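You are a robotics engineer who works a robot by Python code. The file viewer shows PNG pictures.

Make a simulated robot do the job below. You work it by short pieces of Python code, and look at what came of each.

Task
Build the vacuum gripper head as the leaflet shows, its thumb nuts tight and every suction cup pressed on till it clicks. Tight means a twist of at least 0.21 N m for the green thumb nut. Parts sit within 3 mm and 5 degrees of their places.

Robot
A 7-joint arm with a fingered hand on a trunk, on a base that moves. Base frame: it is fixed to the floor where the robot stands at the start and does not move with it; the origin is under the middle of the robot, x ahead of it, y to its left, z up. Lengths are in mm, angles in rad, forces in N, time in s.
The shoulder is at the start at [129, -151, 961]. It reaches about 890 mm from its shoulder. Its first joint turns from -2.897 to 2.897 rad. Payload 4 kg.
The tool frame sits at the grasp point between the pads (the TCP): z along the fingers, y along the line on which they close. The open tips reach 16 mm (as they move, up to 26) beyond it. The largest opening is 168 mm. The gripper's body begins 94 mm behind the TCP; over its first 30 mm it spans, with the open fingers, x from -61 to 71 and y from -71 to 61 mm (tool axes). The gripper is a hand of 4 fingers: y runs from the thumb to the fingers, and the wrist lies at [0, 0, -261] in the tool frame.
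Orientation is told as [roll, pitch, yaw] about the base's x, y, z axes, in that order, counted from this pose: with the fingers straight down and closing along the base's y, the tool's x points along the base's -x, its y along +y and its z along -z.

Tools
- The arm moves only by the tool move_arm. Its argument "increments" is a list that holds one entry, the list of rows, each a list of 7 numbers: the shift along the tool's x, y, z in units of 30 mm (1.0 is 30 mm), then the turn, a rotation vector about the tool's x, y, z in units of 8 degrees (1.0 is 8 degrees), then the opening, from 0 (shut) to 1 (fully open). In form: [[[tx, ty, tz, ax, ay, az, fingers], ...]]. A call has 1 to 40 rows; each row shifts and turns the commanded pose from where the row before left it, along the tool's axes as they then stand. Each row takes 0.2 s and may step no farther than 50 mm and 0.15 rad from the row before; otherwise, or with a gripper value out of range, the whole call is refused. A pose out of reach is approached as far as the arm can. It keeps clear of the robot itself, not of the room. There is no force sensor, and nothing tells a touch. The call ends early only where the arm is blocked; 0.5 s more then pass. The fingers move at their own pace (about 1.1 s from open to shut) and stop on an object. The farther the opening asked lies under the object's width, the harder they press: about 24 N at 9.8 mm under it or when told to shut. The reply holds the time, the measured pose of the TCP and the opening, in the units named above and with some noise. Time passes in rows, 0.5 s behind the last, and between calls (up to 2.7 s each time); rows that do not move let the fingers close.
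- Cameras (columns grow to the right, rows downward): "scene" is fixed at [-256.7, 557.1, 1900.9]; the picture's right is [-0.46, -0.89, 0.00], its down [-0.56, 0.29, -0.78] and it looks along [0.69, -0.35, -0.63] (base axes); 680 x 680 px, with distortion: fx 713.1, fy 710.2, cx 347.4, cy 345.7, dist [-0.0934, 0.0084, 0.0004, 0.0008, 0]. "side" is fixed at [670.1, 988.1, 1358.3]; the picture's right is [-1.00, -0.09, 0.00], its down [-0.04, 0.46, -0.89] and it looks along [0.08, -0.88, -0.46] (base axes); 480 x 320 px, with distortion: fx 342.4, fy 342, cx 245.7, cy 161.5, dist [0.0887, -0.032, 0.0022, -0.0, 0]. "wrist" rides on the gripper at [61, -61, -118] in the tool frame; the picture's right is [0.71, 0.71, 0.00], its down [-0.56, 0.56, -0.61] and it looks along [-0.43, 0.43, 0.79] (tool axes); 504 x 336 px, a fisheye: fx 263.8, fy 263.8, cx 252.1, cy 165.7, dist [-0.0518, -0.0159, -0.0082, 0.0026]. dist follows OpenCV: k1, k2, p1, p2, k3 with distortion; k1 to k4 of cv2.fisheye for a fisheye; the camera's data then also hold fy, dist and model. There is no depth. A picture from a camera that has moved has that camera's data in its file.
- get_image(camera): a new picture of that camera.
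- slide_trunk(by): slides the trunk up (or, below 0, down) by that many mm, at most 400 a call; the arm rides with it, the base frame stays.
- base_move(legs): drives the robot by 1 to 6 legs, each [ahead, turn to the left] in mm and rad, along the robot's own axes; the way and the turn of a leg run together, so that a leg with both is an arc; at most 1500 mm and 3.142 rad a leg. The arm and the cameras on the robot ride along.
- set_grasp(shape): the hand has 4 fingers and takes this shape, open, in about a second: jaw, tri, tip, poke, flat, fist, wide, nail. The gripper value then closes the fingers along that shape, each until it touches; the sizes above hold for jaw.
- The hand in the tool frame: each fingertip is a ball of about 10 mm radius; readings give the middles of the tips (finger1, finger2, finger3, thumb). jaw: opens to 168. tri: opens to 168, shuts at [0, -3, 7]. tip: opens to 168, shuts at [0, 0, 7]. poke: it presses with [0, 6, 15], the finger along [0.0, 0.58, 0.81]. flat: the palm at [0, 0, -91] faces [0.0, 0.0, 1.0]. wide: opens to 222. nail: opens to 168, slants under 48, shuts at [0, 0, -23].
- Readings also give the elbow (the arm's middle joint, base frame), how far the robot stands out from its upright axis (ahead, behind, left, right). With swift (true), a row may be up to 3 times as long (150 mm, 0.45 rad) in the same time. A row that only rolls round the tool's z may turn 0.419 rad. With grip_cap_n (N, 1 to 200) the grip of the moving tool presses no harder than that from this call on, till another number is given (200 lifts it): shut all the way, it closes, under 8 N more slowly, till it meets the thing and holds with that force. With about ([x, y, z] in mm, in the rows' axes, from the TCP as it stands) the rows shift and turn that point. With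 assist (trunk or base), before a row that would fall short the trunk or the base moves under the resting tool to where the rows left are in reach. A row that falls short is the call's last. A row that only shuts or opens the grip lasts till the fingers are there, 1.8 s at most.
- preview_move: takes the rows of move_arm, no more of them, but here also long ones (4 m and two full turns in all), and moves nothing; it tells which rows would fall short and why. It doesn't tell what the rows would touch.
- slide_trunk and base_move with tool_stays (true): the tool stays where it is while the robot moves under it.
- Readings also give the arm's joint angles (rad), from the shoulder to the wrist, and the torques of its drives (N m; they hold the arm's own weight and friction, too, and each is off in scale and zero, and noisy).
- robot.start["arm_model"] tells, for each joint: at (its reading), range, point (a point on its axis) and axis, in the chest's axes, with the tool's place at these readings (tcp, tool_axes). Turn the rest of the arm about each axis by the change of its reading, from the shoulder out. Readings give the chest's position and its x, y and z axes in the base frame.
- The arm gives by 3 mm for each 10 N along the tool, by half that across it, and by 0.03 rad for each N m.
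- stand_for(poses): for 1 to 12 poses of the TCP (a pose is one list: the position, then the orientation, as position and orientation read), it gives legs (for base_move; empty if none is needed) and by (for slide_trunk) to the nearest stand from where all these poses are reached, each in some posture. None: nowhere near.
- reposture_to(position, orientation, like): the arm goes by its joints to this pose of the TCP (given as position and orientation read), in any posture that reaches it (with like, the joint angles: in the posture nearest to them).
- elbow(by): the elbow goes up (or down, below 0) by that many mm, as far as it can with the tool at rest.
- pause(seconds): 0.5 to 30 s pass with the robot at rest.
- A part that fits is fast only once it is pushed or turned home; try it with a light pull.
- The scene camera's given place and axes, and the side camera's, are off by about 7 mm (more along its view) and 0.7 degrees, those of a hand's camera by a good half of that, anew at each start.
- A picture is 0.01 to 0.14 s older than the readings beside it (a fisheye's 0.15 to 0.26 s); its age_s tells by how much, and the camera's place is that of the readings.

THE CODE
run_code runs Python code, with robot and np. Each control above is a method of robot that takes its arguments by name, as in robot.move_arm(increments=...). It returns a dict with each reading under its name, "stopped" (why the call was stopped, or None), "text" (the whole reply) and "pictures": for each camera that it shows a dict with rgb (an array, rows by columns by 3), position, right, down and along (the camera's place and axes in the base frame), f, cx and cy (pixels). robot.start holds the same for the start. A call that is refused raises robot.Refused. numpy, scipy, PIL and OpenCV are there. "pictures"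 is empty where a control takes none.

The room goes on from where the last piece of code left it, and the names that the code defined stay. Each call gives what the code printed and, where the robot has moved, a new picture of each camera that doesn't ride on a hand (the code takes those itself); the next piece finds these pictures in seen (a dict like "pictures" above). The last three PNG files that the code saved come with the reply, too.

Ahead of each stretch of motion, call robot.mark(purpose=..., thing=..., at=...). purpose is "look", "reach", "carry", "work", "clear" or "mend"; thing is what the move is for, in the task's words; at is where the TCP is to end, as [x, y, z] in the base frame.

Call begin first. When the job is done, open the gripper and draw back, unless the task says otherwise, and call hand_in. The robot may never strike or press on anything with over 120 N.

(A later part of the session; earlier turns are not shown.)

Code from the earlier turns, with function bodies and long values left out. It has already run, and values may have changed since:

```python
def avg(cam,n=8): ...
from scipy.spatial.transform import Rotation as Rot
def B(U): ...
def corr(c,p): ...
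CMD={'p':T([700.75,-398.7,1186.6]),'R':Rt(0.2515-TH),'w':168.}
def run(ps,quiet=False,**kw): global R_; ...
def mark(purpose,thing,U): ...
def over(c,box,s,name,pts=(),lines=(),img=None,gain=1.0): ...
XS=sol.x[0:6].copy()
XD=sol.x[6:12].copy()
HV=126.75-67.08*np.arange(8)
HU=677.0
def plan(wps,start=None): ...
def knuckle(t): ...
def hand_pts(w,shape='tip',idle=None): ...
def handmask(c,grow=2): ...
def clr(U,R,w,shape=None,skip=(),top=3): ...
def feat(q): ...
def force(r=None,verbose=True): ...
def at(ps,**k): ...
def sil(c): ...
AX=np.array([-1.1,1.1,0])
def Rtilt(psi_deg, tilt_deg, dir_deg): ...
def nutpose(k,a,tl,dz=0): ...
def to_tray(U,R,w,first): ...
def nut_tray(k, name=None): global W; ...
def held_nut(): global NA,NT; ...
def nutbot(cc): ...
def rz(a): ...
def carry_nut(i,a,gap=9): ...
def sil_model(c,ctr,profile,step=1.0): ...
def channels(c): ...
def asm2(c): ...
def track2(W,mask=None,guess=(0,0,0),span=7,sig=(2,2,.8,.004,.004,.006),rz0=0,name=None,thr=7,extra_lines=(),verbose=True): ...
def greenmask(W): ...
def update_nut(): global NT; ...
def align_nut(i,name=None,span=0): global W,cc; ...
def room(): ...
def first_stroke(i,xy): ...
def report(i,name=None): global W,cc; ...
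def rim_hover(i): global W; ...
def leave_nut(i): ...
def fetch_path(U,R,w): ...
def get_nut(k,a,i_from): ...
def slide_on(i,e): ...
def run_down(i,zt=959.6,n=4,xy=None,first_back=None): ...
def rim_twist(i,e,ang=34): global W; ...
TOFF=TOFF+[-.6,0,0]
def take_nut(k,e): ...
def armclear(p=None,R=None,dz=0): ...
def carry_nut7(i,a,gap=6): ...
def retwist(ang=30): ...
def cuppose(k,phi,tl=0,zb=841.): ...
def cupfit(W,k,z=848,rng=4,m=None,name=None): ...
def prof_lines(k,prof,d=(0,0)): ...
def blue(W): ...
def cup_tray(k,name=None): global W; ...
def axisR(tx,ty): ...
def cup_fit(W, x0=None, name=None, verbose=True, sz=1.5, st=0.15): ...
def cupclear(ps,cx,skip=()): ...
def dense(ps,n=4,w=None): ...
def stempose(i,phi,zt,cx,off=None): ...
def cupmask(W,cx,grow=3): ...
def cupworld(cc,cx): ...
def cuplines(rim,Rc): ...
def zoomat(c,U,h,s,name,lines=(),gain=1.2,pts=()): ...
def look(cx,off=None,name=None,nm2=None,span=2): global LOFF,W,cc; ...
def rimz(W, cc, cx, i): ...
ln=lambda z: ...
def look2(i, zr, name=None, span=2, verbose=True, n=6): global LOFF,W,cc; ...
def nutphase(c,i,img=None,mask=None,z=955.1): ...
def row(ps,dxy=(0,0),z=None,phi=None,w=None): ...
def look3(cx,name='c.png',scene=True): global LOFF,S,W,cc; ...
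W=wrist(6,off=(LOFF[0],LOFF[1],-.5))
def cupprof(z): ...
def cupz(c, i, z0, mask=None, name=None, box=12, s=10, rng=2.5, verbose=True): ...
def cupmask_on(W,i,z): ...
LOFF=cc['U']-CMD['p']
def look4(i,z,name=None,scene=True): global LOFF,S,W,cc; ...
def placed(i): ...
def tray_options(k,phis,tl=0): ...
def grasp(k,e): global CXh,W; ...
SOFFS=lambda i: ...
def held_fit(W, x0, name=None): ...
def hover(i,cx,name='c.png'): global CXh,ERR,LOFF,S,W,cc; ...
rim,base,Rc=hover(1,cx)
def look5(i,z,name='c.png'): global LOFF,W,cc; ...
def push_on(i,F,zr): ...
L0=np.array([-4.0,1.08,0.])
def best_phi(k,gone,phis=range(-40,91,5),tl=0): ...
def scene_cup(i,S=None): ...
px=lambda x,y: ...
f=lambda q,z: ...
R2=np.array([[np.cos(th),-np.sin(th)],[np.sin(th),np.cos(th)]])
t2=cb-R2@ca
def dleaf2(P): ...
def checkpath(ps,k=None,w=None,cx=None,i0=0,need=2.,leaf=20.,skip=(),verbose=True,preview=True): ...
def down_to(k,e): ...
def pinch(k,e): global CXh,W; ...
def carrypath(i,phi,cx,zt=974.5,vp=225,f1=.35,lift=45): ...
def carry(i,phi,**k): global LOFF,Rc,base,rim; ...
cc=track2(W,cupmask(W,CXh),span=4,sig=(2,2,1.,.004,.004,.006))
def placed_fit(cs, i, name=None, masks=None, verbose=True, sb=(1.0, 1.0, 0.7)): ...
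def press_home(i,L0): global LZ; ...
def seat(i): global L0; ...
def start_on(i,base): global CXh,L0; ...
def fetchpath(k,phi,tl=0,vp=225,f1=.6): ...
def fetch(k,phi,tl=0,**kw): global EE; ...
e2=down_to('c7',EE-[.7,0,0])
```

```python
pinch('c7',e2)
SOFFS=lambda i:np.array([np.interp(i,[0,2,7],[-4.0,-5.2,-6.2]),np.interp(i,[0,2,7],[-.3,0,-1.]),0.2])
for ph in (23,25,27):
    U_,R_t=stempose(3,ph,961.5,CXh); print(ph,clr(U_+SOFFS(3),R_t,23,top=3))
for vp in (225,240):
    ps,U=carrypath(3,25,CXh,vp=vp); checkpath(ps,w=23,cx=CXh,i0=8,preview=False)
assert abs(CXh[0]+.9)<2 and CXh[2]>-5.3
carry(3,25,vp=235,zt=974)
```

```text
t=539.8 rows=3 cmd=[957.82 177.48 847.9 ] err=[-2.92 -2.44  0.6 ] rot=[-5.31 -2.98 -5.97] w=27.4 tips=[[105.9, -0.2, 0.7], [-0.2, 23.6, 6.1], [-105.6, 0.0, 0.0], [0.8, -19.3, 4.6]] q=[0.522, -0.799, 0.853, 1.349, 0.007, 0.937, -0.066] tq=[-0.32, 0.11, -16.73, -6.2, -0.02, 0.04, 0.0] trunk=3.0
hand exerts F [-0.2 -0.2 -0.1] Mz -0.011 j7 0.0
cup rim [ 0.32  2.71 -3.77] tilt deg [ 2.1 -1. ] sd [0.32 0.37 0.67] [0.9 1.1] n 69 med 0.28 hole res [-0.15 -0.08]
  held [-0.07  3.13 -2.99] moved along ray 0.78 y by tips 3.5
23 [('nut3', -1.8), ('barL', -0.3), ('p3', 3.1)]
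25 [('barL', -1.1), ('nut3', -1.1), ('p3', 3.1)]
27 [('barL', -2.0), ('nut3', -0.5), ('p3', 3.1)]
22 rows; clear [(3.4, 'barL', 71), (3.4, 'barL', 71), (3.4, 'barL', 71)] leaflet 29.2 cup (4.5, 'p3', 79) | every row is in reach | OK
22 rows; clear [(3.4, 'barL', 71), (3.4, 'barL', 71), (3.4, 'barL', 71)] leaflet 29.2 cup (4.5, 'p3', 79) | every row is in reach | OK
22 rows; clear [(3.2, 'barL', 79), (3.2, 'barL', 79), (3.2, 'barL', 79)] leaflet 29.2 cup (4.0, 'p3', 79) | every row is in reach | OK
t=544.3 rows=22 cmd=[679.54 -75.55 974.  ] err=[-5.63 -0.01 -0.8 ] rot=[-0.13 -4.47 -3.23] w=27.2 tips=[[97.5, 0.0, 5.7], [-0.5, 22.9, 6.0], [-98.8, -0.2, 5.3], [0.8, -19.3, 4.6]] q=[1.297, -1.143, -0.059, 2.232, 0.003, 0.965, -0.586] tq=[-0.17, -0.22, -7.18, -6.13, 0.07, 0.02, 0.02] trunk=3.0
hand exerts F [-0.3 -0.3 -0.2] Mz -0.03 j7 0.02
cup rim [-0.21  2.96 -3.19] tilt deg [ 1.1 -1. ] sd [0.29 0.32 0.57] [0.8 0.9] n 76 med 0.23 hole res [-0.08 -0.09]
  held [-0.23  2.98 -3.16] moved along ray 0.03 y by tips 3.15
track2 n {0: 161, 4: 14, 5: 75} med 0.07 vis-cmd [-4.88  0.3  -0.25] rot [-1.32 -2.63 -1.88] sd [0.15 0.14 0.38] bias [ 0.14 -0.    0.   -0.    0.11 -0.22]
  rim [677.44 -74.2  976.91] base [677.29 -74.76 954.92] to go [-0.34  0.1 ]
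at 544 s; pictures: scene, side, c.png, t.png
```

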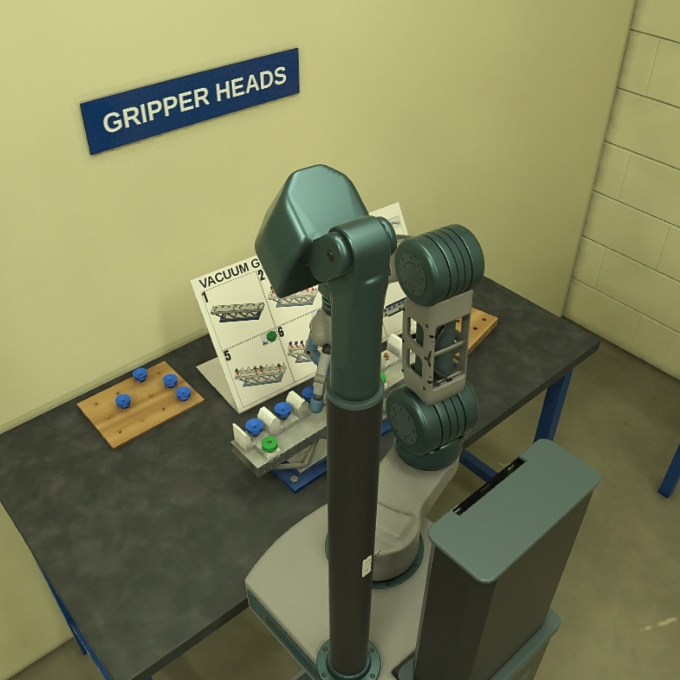

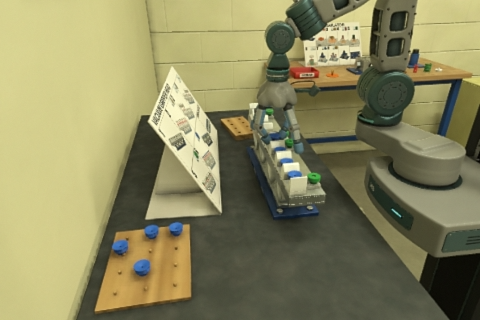

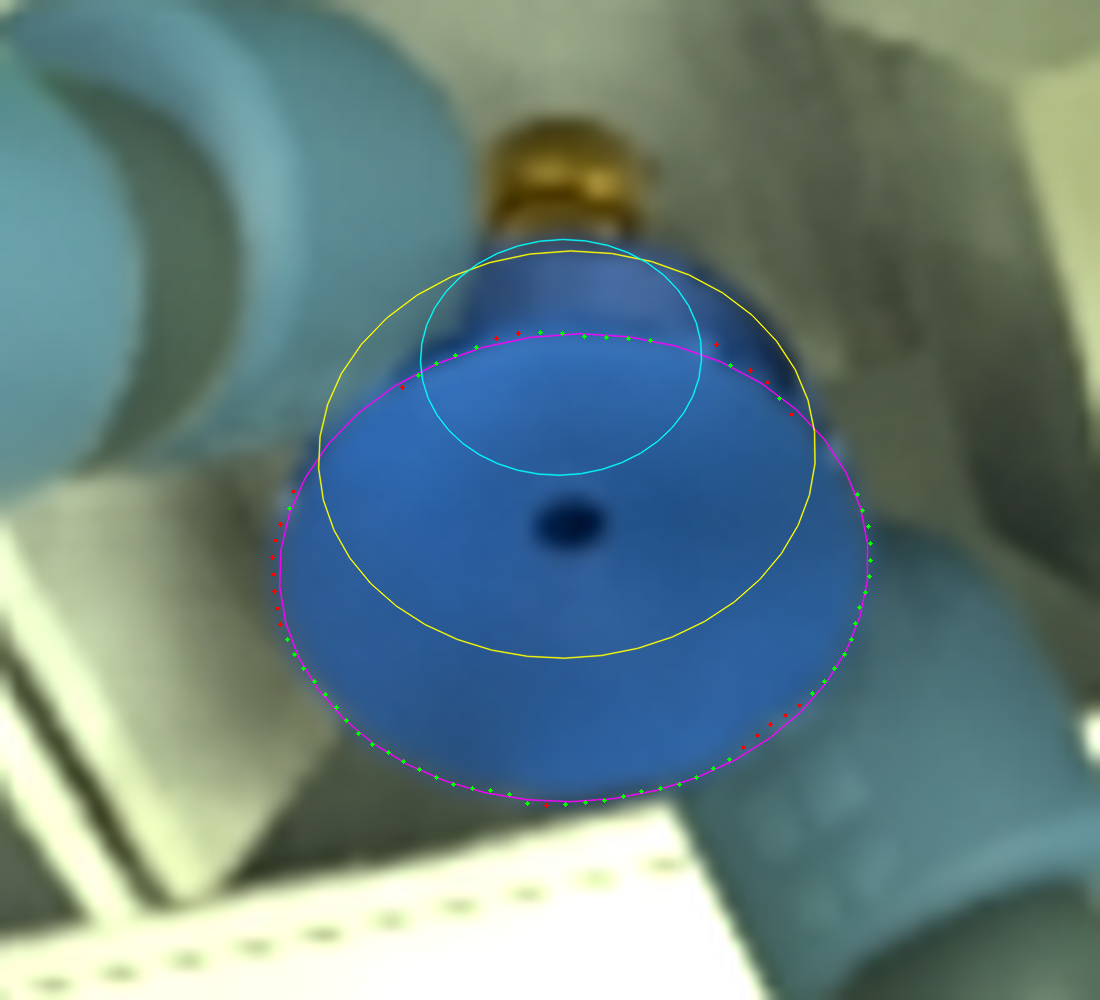

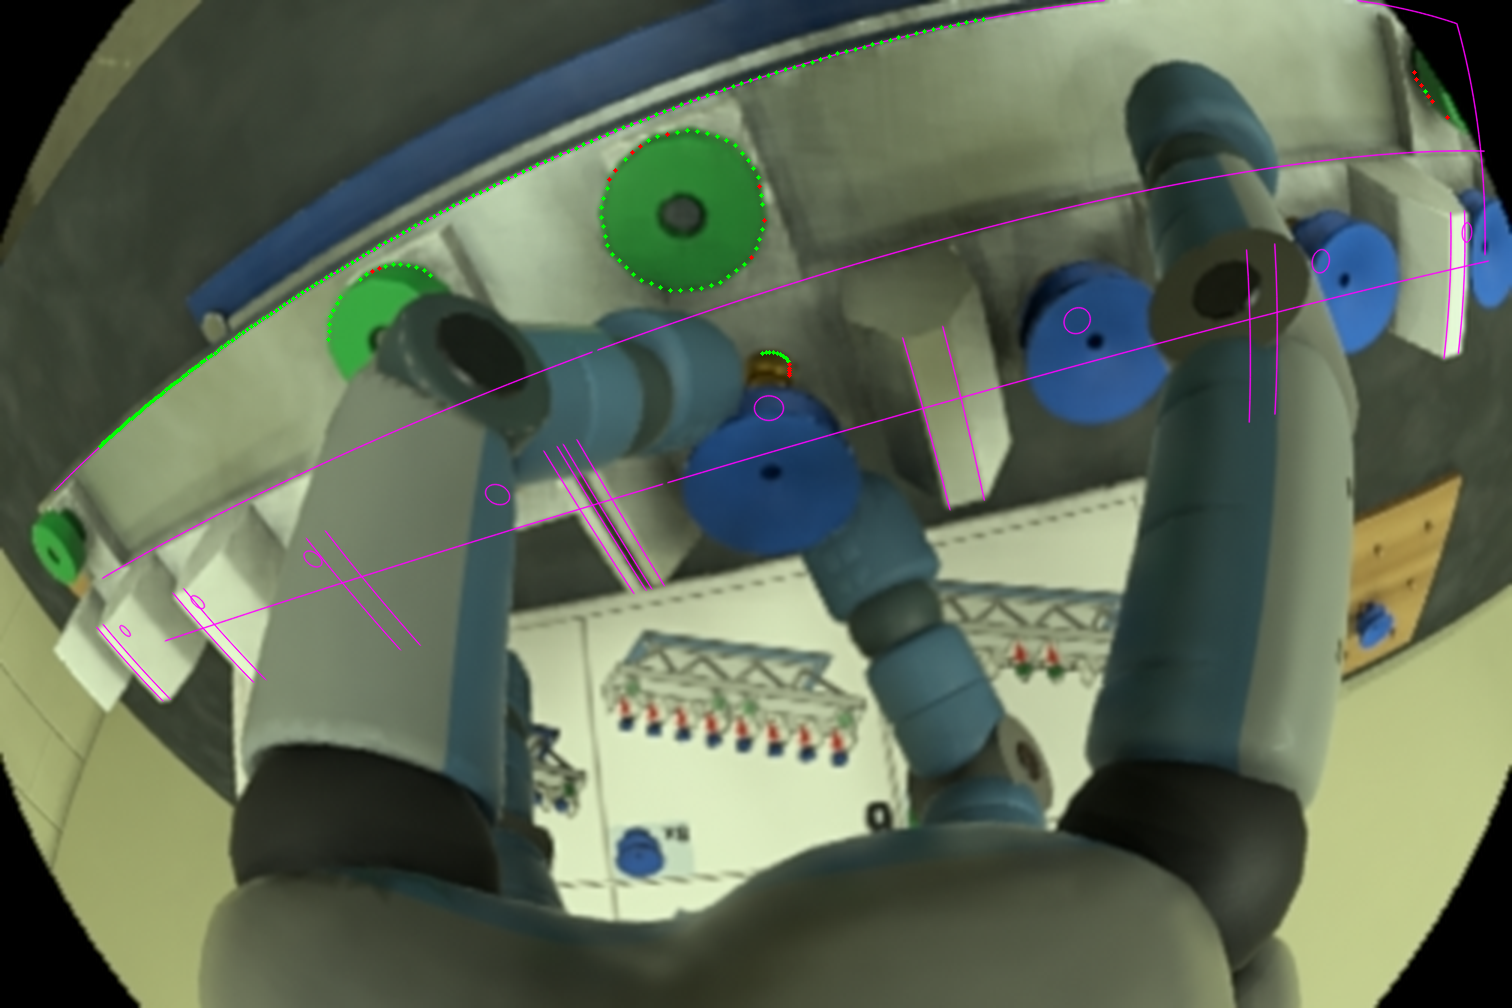

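```python
hm=handmask(W,1); placed_fit([cc],2,None,[hm],sb=(.5,.5,.5)); placed_fit([cc],1,None,[hm],sb=(.5,.5,.5)); NPH={3:nutphase(cc,3,mask=handmask(W))}; print(NPH)
def start_on(i,base):
    global CXh,L0
    if np.hypot(*ERR)>.9:
        z0=CMD['p'][2]; dz=951.6-base[2]; mark('carry','blue suction cup',np.r_[CMD['p'][:2]+ERR,z0+dz]); e=ERR*.85
        ps=[]; row(ps,e*.7,z=z0+dz*.5); row(ps,e*.3,z=z0+dz); at(ps); at(ps); run(ps,quiet=True,grip_cap_n=40); force()
        rim,base,Rc=hover(i,CXh,None)
    L0=LOFF.copy()
    if np.hypot(*ERR)>1.4: print('still off'); return None
    z0=CMD['p'][2]; z1=z0-(base[2]-946.0); za=z0-max(.8,base[2]-951.5); mark('work','blue suction cup',np.r_[CMD['p'][:2]+ERR,z1-6])
    ps=[]; row(ps,ERR,z=za); row(ps,z=(za+z1)/2); row(ps,z=z1); at(ps); at(ps); run(ps,quiet=True,grip_cap_n=40); F,_=force(); zr=look2(i,969.3,None)
    return F,zr
print(seat(3)); print(nutphase(cc,3,mask=handmask(W)))
```

```text
cup 2 rim off [0.5  0.76 0.44] foot off [0.12 0.35 0.44] lean deg (u,v) [1.  1.1] sd [1.5 1.4] n [53] bias 0.46 hole res [array([-0.  ,  0.14])]
cup 1 rim off [0.8  1.55 0.43] foot off [0.21 0.29 0.48] lean deg (u,v) [1.6 3.3] sd [1.6 1.8] n [25] bias 0.3 hole res [array([ 0.08, -0.04])]
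{3: ({10: (0.034, -3.7), 12: (0.099, 4.0), 14: (0.022, -5.7), 16: (0.004, -5.1)}, 180)}
hand exerts F [-0.1 -0.1 -4. ] Mz -0.0 j7 -0.01
track2 n {0: 166, 5: 64} med 0.06 vis-cmd [-4.81  0.18  0.88] rot [-2.25 -1.07 -1.94] sd [0.17 0.14 0.52] bias [ 0.17  0.    0.    0.    0.   -0.22]
  TCP [674.39 -75.27 965.96] rim z by axis 969.45 miss [-0.04 -0.1 ] hole px [256.13 157.17]
hand exerts F [-1.3 -1.  -9.8] Mz -0.0 j7 -0.01
track2 n {0: 167, 5: 61} med 0.07 vis-cmd [-4.35 -0.11  3.32] rot [-2.99 -0.65 -1.21] sd [0.17 0.15 0.53] bias [ 0.17  0.    0.    0.    0.   -0.26]
  TCP [674.45 -75.56 962.46] rim z by axis 966.58 miss [-0.19 -0.54] hole px [255.75 157.63]
[[97.5, 0.0, 5.7], [-0.1, 22.5, 4.5], [-98.8, -0.2, 5.3], [0.0, -19.2, 5.7]]
shift [1.62 1.19]
t=551.3 rows=8 cmd=[679.32 -74.55 970.18] err=[-5.16  0.37 10.82] rot=[ -0.85 -14.74  -0.19] w=0.2 tips=[[108.7, 0.3, 0.3], [-0.7, 8.0, 6.3], [-109.1, 0.2, 0.2], [0.1, -4.6, 4.7]] q=[1.286, -1.129, -0.08, 2.229, -0.003, 0.979, -0.588] tq=[0.72, 0.96, 1.09, 1.09, 0.47, 0.01, -0.01] trunk=3.0
hand exerts F [ -0.2  -2.6 -29.1] Mz 0.001 j7 -0.01
  cmd z 970.2 TCP [675.9  -73.64 980.31] read z 981.0 tips [-0.7, 8.0, 6.3] [0.1, -4.6, 4.7]
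  cup 3 outline z 963.64 n 30 up/down [None, np.float64(963.64)]
(array([ -0.17,  -2.59, -29.06]), np.float64(963.6394737863553))
({10: (0.044, -4.7), 12: (0.118, 4.4), 14: (0.018, -0.4), 16: (0.002, -4.4)}, 180)
at 551 s; pictures: scene, side, c2.png, c.png
```

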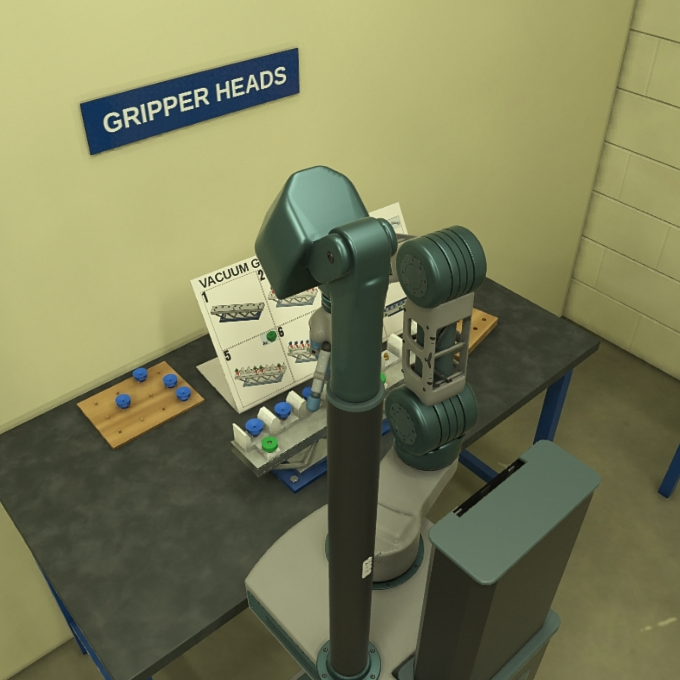

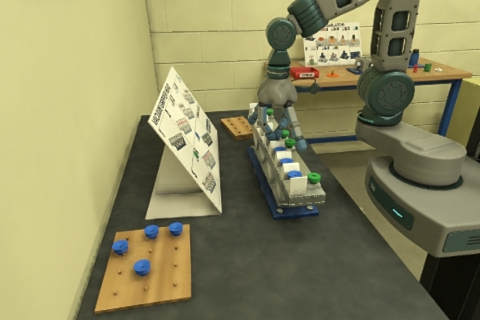

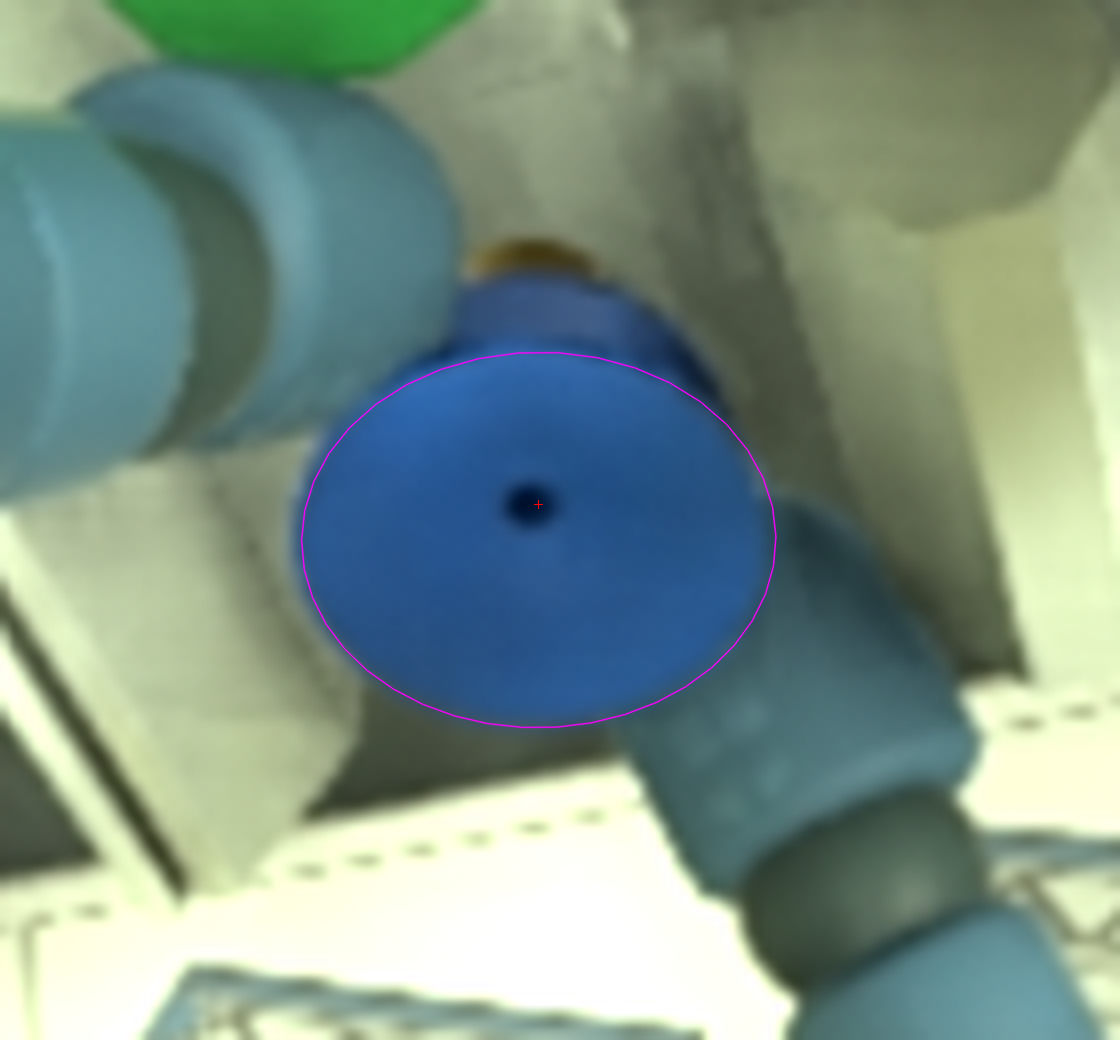

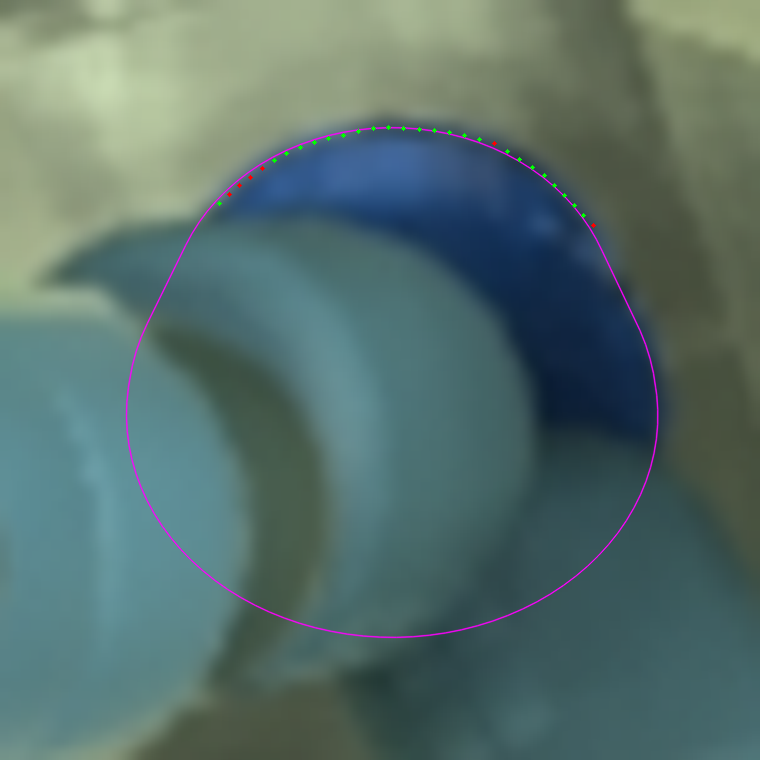

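```python
gone=[]
for step in range(4):
    rem=[k for k in ('c2','c4','c5','c8') if k not in gone]; res={k:best_phi(k,gone,phis=range(-60,121,5)) for k in rem}
    for k in rem: print(step,k,res[k])
    gone.append(max(rem,key=lambda k:res[k][0][0][1])); print('-> take',gone[-1])
```

```text
0 c2 [(('c8', 10.4), -45), (('wall', 8.2), -50), (('c5', 7.6), 15)]
0 c4 [(('wall', 13.0), 55), (('c8', 12.2), 50), (('c8', 9.1), 45)]
0 c5 [(('wall', -4.7), -25), (('wall', -5.9), 20), (('wall', -6.6), -20)]
0 c8 [(('leaf', 15.0), 55), (('leaf', 13.4), 60), (('leaf', 12.9), 50)]
-> take c8
1 c2 [(('c5', 28.2), -35), (('wall', 23.6), -40), (('c4', 20.4), -30)]
1 c4 [(('c5', 15.5), 50), (('c5', 14.0), 45), (('wall', 13.0), 55)]
1 c5 [(('wall', -4.7), -25), (('wall', -5.9), 20), (('wall', -6.6), -20)]
-> take c2
2 c4 [(('c5', 15.5), 50), (('c5', 14.0), 45), (('wall', 13.0), 55)]
2 c5 [(('wall', -3.8), 25), (('wall', -4.7), -25), (('wall', -5.9), 20)]
-> take c4
3 c5 [(('wall', -3.8), 25), (('wall', -4.7), -25), (('wall', -5.9), 20)]
-> take c5
at 551 s; pictures: none, as the robot has not moved
```

```python
for ph in (55,60):
  for vp in (215,235):
    ps,U=fetchpath('c8',ph,vp=vp); print(ph,vp,end=' '); checkpath(ps,i0=8,preview=False)
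U,R=cuppose('c8',57,0,841.5)
h=hand_pts(42,'tip',0); P=U+h[:,:3]@R.T; d=dleaf2(P)-h[:,3]; o=np.argsort(d)[:6]; print(np.c_[h[o].round(0),P[o].round(0),d[o].round(0)])
h=hand_pts(24,'tip',1); P=U+h[:,:3]@R.T; d=dleaf2(P)-h[:,3]; o=np.argsort(d)[:4]; print(np.c_[h[o].round(0),P[o].round(0),d[o].round(0)])
print([ (t,np.round(knuckle(t),1)) for t in (6,15,22,27,30,44,60,80,94,124)])
```

```text
55 215 20 rows; clear [(11.2, 'leaf', 59), (11.2, 'leaf', 59), (11.2, 'leaf', 59)] leaflet 11.2 cup (99,) | every row is in reach | NOT OK
55 235 21 rows; clear [(11.2, 'leaf', 63), (11.2, 'leaf', 63), (11.2, 'leaf', 63)] leaflet 11.2 cup (99,) | every row is in reach | NOT OK
60 215 20 rows; clear [(9.6, 'leaf', 59), (9.6, 'leaf', 59), (9.6, 'leaf', 59)] leaflet 9.6 cup (99,) | every row is in reach | NOT OK
60 235 21 rows; clear [(9.6, 'leaf', 63), (9.6, 'leaf', 63), (9.6, 'leaf', 63)] leaflet 9.6 cup (99,) | every row is in reach | NOT OK
[[   0.  -38. -118.   25.  934.   92.  966.   14.]
 [   0.  -56.  -58.   12.  924.   77.  906.   21.]
 [   0.  -52.  -69.   12.  926.   80.  917.   21.]
 [   0.  -60.  -46.   12.  922.   74.  894.   22.]
 [   0.  -48.  -80.   12.  929.   84.  928.   22.]
 [   0.  -44.  -91.   12.  931.   87.  939.   24.]]
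[[   0.  -38. -118.   25.  934.   92.  966.   14.]
 [ -96.    0.    4.   12. 1036.   71.  844.   20.]
 [ -95.    0.   -0.   12. 1034.   72.  848.   23.]
 [   0.  -46.  -79.   12.  929.   85.  927.   24.]]
[(6, array([ 47., -44.])), (15, array([ 49.9, -44.2])), (22, array([ 54.6, -45. ])), (27, array([ 58. , -45.5])), (30, array([ 60. , -46.5])), (44, array([ 68.3, -49.7])), (60, array([ 72.6, -52.2])), (80, array([ 74.5, -53.5])), (94, array([ 75., -54.])), (124, array([ 85.6, -57.9]))]
at 551 s; pictures: none, as the robot has not moved
```

```python
S=corr(avg('scene',10),XS); D=corr(avg('side',10),XD)
edge=lambda P:np.c_[np.array(P)[:,:2]@R2.T+t2,np.array(P)[:,2]]
E=edge(np.linspace([809,46,820],[958,46,1083],20)); Ft=edge(np.linspace([809,46,821],[999.5,47,821],20))
over(S,(180,265,270,425),6,'a.png',lines=[B(E),B(Ft)]); over(D,(135,105,235,230),8,'b.png',lines=[B(E),B(Ft)])
for ph in (40,45,48,50,52):
    ps,U=fetchpath('c8',ph,vp=225); print(ph,end=' '); checkpath(ps,i0=8,preview=False)
print(best_phi('c8',[],phis=(45,48,50)))
```

```text
40 20 rows; clear [(16.3, 'c8', 71), (16.3, 'c8', 71), (16.3, 'c8', 71)] leaflet 20.8 cup (99,) | every row is in reach | OK
45 20 rows; clear [(16.2, 'c8', 63), (16.2, 'c8', 63), (16.2, 'c8', 63)] leaflet 17.2 cup (99,) | every row is in reach | NOT OK
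48 20 rows; clear [(15.2, 'leaf', 60), (15.2, 'leaf', 60), (15.2, 'leaf', 60)] leaflet 15.2 cup (99,) | every row is in reach | NOT OK
50 20 rows; clear [(14.0, 'leaf', 60), (14.0, 'leaf', 60), (14.0, 'leaf', 60)] leaflet 14.0 cup (99,) | every row is in reach | NOT OK
52 20 rows; clear [(12.8, 'leaf', 59), (12.8, 'leaf', 59), (12.8, 'leaf', 59)] leaflet 12.8 cup (99,) | every row is in reach | NOT OK
[(('leaf', 12.9), 50), (('leaf', 11.4), 48), (('leaf', 9.6), 45)]
at 551 s; pictures: a.png, b.png
```

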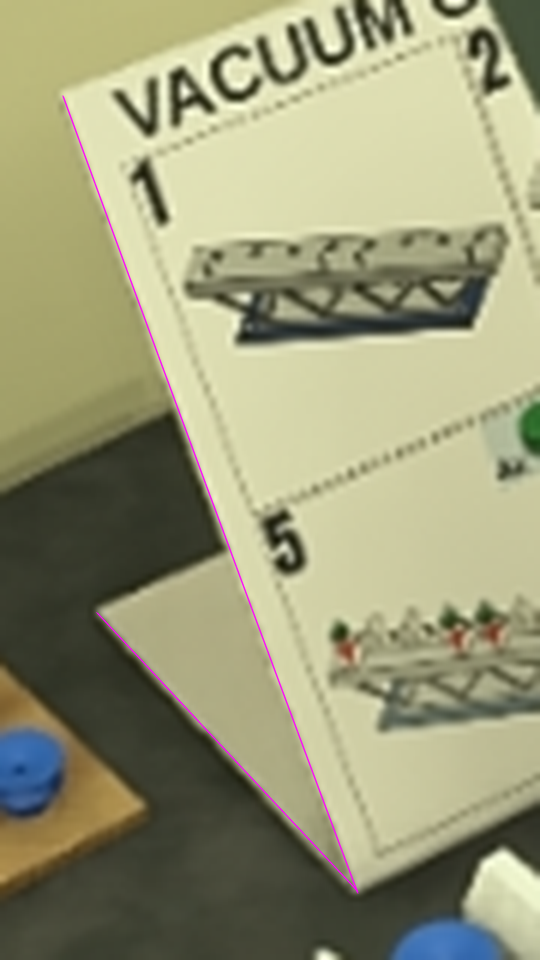

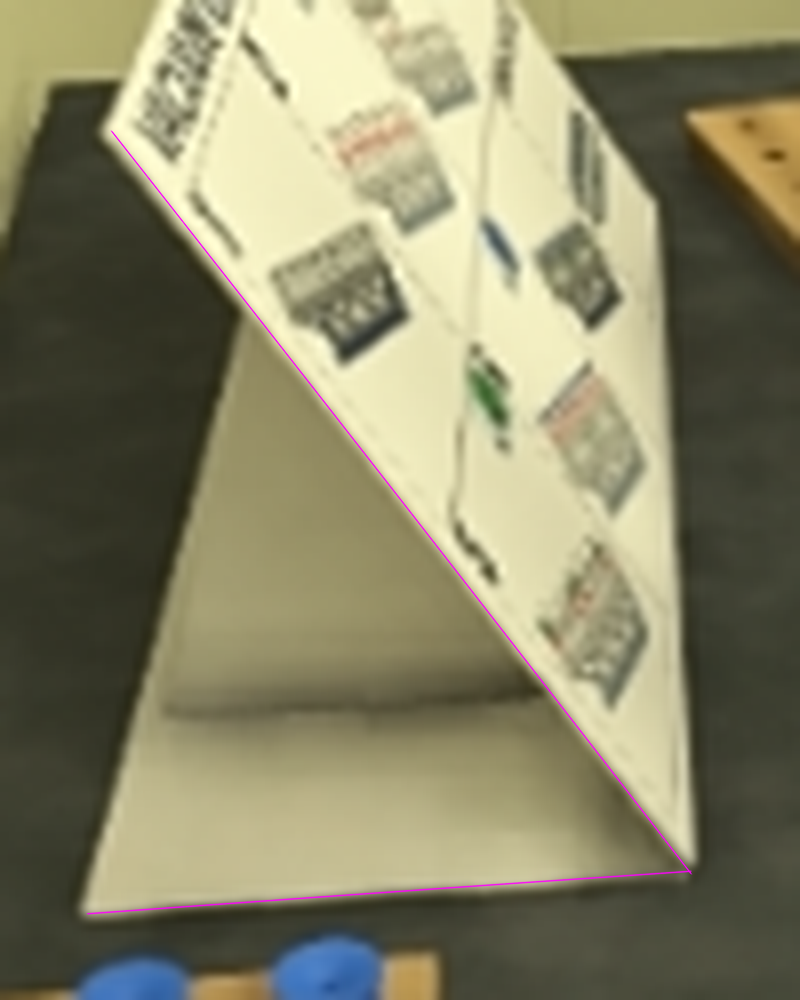

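```python
def fetch(k,phi,tl=0,leaf=20,**kw):
    global EE
    ps,U=fetchpath(k,phi,tl,**kw); assert checkpath(ps,i0=8,leaf=leaf)
    mark('reach','blue suction cup',U); run(ps); force(); EE=cup_tray(k,'c0.png'); return EE
_fp=fetchpath
def fetchpath(k,phi,tl=0,vp=225,f1=.6,dv=0):
    U,R=cuppose(k,phi,tl,841.5); H=U-R@[0,0,30]-TOFF+[1.8,-.5,0]; p0=CMD['p'].copy(); R0=CMD['R']; Rm=lambda f:R0@Rot.from_rotvec(Rot.from_matrix(R0.T@R).as_rotvec()*f).as_matrix()
    wp=[dict(p=[p0[0],p0[1],1014],v=16,b=14),dict(p=[682,p0[1]+45,1048],R=Rm(.08),b=30,w=0)]
    if p0[1]<0: wp+=[dict(p=[700,110,1048],R=Rm(f1*.55),b=60,w=20)]
    wp+=[dict(p=[785,vp-10,1025],R=Rm(f1),b=60,w=42),dict(p=[H[0]-45,max(H[1]+10,vp),955],R=R,b=55),dict(p=H+[0,dv,24],b=20,v=40),dict(p=H,v=20 if not dv else 13)]
    ps=plan(wp); at(ps); at(ps); return ps,U
fetch('c8',50,leaf=12,vp=215,dv=12)
assert np.hypot(*EE[:2])<6
e2=down_to('c8',EE)
```

```text
21 rows; clear [(15.0, 'leaf', 75), (15.0, 'leaf', 75), (15.0, 'leaf', 75)] leaflet 15.0 cup (99,) | every row is in reach | OK
t=555.6 rows=21 cmd=[957.07 125.54 877.9 ] err=[-3.87 -2.85  0.  ] rot=[-2.94  1.17 -6.57] w=41.2 tips=[[123.6, 0.0, -11.7], [-0.9, 30.8, 6.4], [-124.0, -0.1, -11.7], [-0.1, -30.0, 7.0]] q=[0.6, -0.789, 0.78, 1.367, 0.005, 0.997, -0.677] tq=[-0.94, 0.11, -16.47, -6.58, 0.08, -0.05, 0.0] trunk=3.0
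hand exerts F [ 0.2 -0.  -0.2] Mz -0.018 j7 0.0
cup - grip centre [  1.61   0.83 -23.5 ] rim-hole (array([-0.14, -0.23,  0.  ]), np.float64(16.1), 37)
(12.7, 'c4', 9)
t=556.7 rows=5 cmd=[958.68 126.36 847.9 ] err=[-2.7  -2.54  0.2 ] rot=[-2.94  1.17 -6.57] w=41.2 tips=[[123.6, 0.0, -11.7], [0.5, 30.1, 6.7], [-124.0, -0.1, -11.7], [-0.1, -30.0, 7.0]] q=[0.637, -0.838, 0.867, 1.328, 0.005, 0.946, -0.667] tq=[0.07, -0.05, -17.09, -5.96, -0.11, -0.04, 0.01] trunk=3.0
cup - grip centre [-0.15 -0.77  6.5 ] rim-hole (array([-0.02, -0.1 ,  0.  ]), np.float64(16.14), 29)
at 557 s; pictures: scene, side, c0.png, c.png
```

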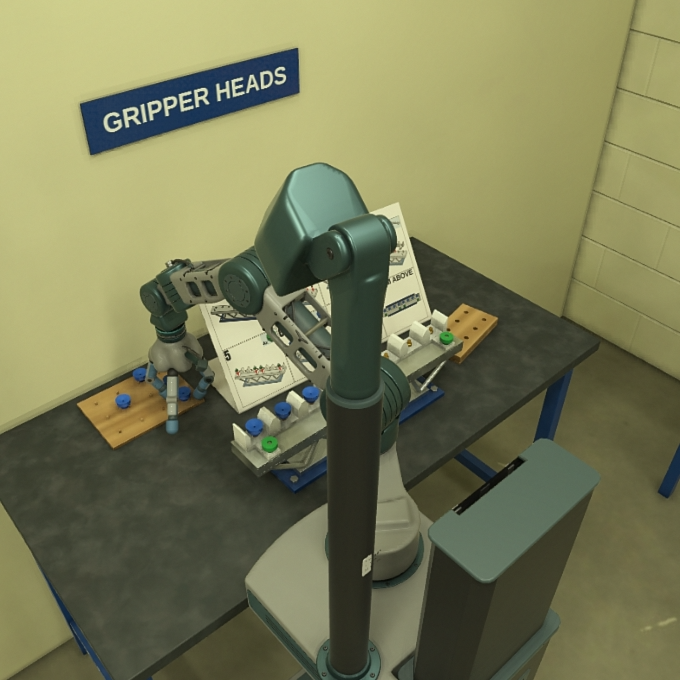

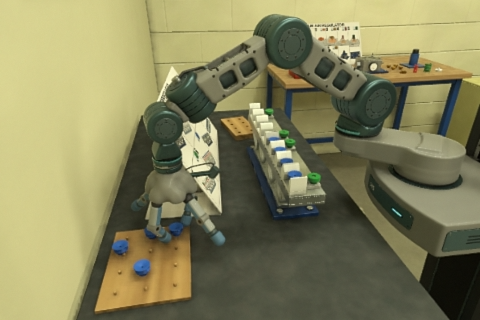

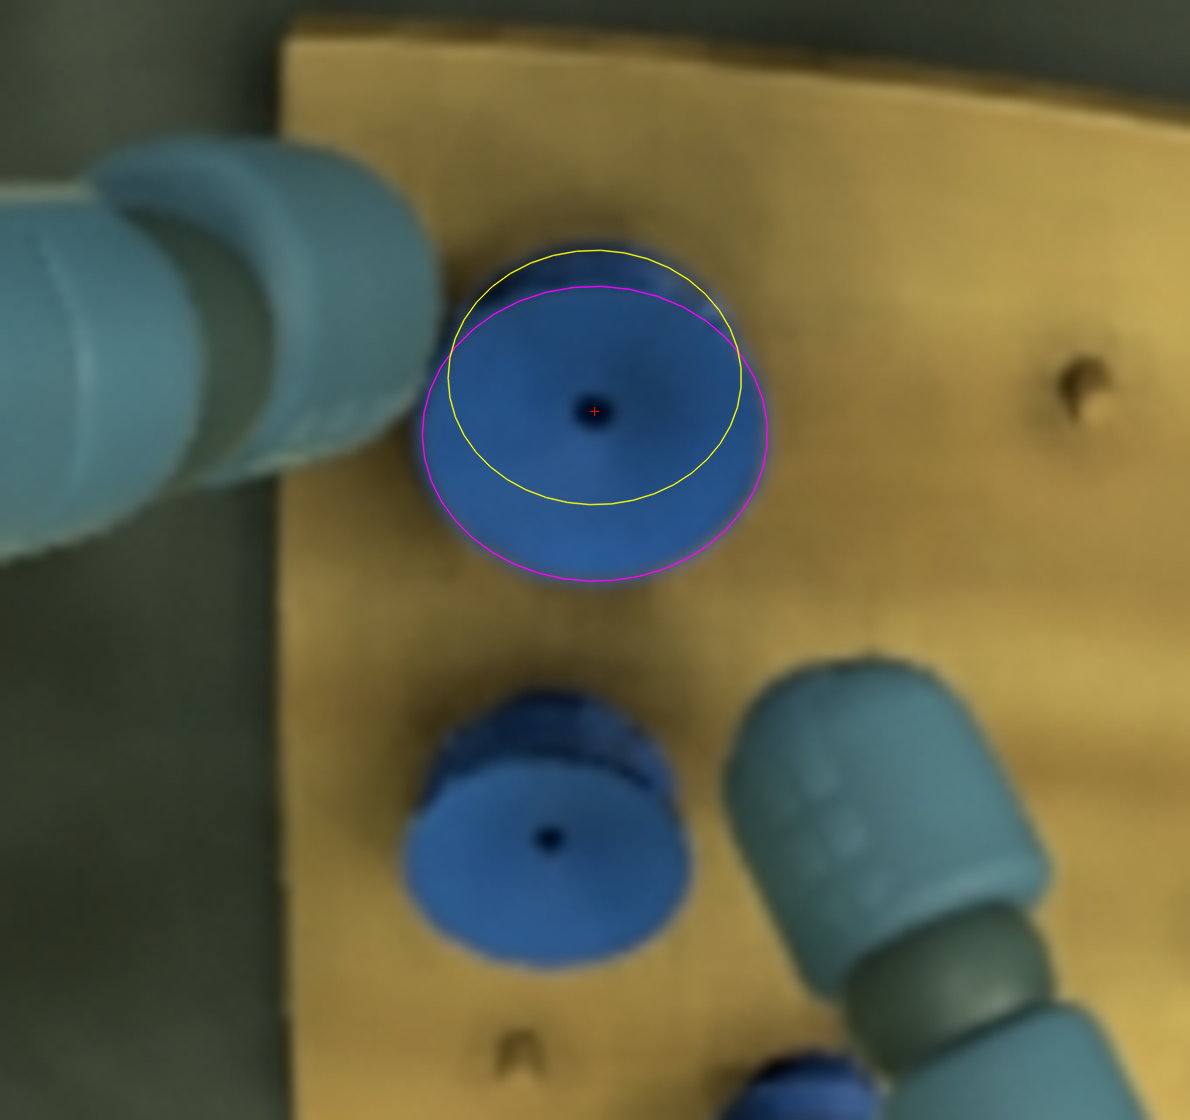

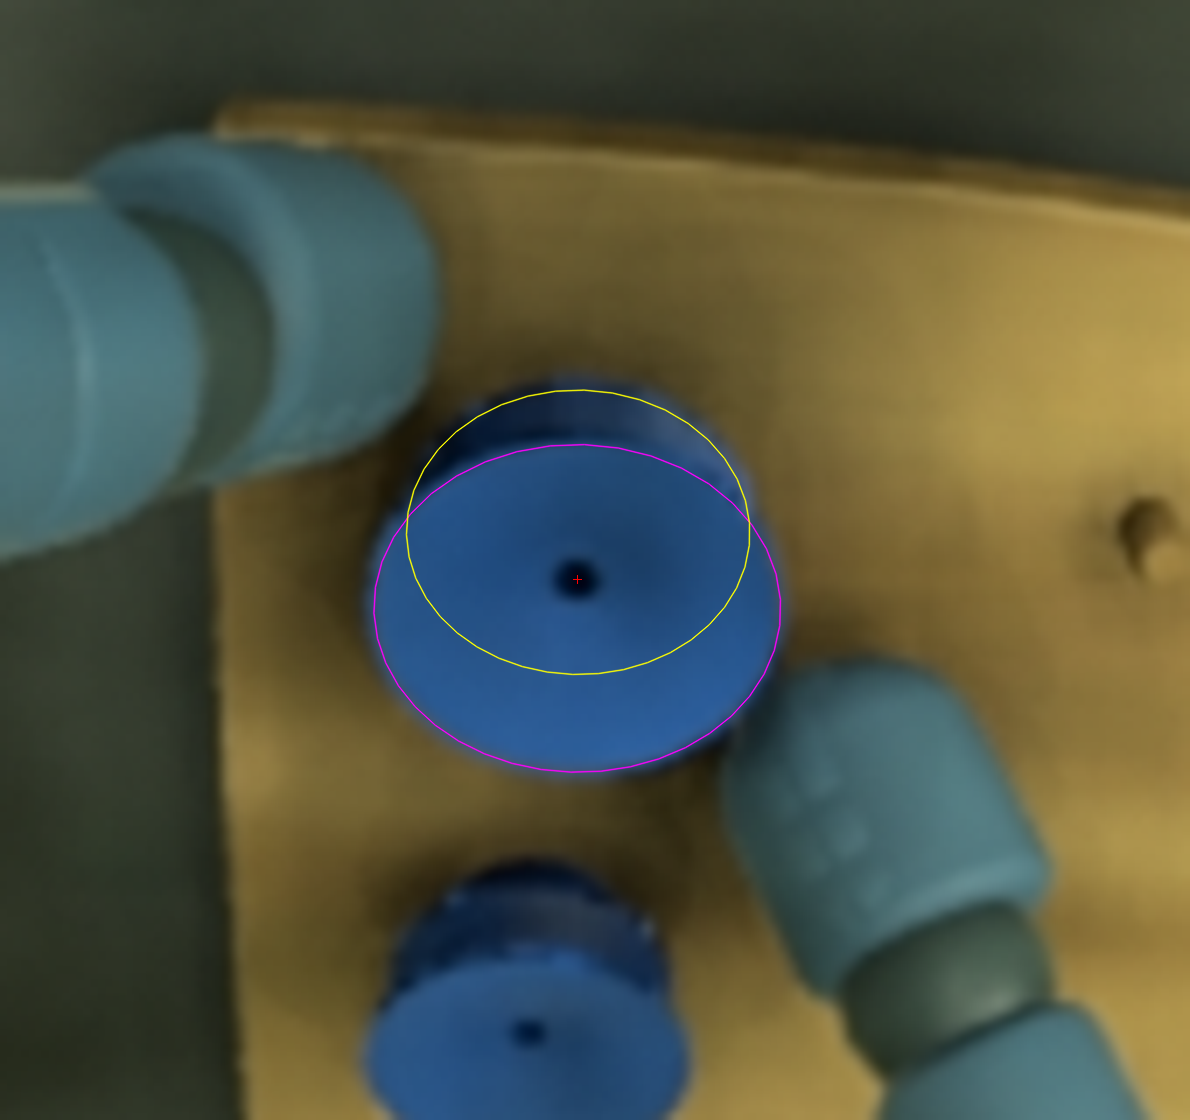

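```python
pinch('c8',e2)
def carry(i,phi,leaf=20,**k):
    global LOFF,rim,base,Rc
    ps,U=carrypath(i,phi,CXh,**k); assert checkpath(ps,w=23,cx=CXh,i0=8,leaf=leaf); LOFF=SOFFS(i)
    mark('carry','blue suction cup',U); run(ps); force(); rim,base,Rc=hover(i,CXh)
for ph in (23,25,27):
    U_,R_t=stempose(7,ph,961.5,CXh); print(ph,clr(U_+SOFFS(7),R_t,23,top=3))
assert abs(CXh[0]+.9)<2 and CXh[2]>-5.3
carry(7,25,leaf=12,vp=230,zt=974,f1=.2,lift=40)
```

```text
t=558.7 rows=3 cmd=[958.6 125.9 847.9] err=[-2.71 -2.05  0.2 ] rot=[-2.94  1.17 -6.57] w=26.3 tips=[[105.1, 0.3, 2.0], [-0.2, 22.4, 5.5], [-105.1, 0.2, 1.4], [-0.3, -19.6, 5.0]] q=[0.637, -0.838, 0.866, 1.33, 0.005, 0.946, -0.667] tq=[-0.56, -0.05, -16.95, -6.37, -0.09, -0.03, -0.01] trunk=3.0
hand exerts F [-0.   0.2 -0. ] Mz -0.001 j7 -0.01
cup rim [ 0.47  2.04 -4.23] tilt deg [ 3.  -0.8] sd [0.33 0.4  0.7 ] [0.9 1.2] n 70 med 0.35 hole res [-0.13  0.1 ]
  held [-0.01  2.55 -3.27] moved along ray 0.96 y by tips 2.75
23 [('nut7', -1.4), ('barR', -0.2), ('p7', 3.7)]
25 [('barR', -1.1), ('nut7', -0.8), ('p7', 3.7)]
27 [('barR', -1.9), ('nut7', -0.1), ('p7', 3.7)]
28 rows; clear [(4.0, 'barR', 95), (4.0, 'barR', 95), (4.0, 'barR', 95)] leaflet 16.8 cup (4.3, 'p7', 103) | every row is in reach | OK
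t=564.4 rows=28 cmd=[ 680.88 -342.87  974.  ] err=[-6.    0.53 -0.7 ] rot=[ 0.91  0.42 -2.24] w=25.6 tips=[[96.8, 0.0, 4.4], [0.6, 21.0, 6.6], [-96.9, -0.1, 5.0], [-0.1, -19.9, 6.6]] q=[1.421, -0.613, 0.464, 1.536, 0.0, 1.141, -1.234] tq=[-0.4, 0.04, -13.9, -6.48, 0.06, -0.04, 0.02] trunk=3.0
hand exerts F [-0.1 -0.1 -0.7] Mz -0.035 j7 0.02
cup rim [-0.37  1.42 -3.27] tilt deg [ 1.2 -1.8] sd [0.29 0.3  0.56] [0.8 1.1] n 68 med 0.37 hole res [-0.02 -0.12]
  held [-0.51  1.57 -2.99] moved along ray 0.28 y by tips 1.9
track2 n {0: 59, 3: 8, 4: 89, 5: 58} med 0.13 vis-cmd [-6.36 -0.51  0.59] rot [-5.82 -0.71 -5.6 ] sd [0.14 0.11 0.27] bias [ 0.12 -0.   -0.    0.06 -0.22 -0.19]
  rim [ 676.16 -343.18  977.57] base [ 676.05 -344.13  955.6 ] to go [0.92 1.03]
at 564 s; pictures: scene, side, c.png, t.png
```

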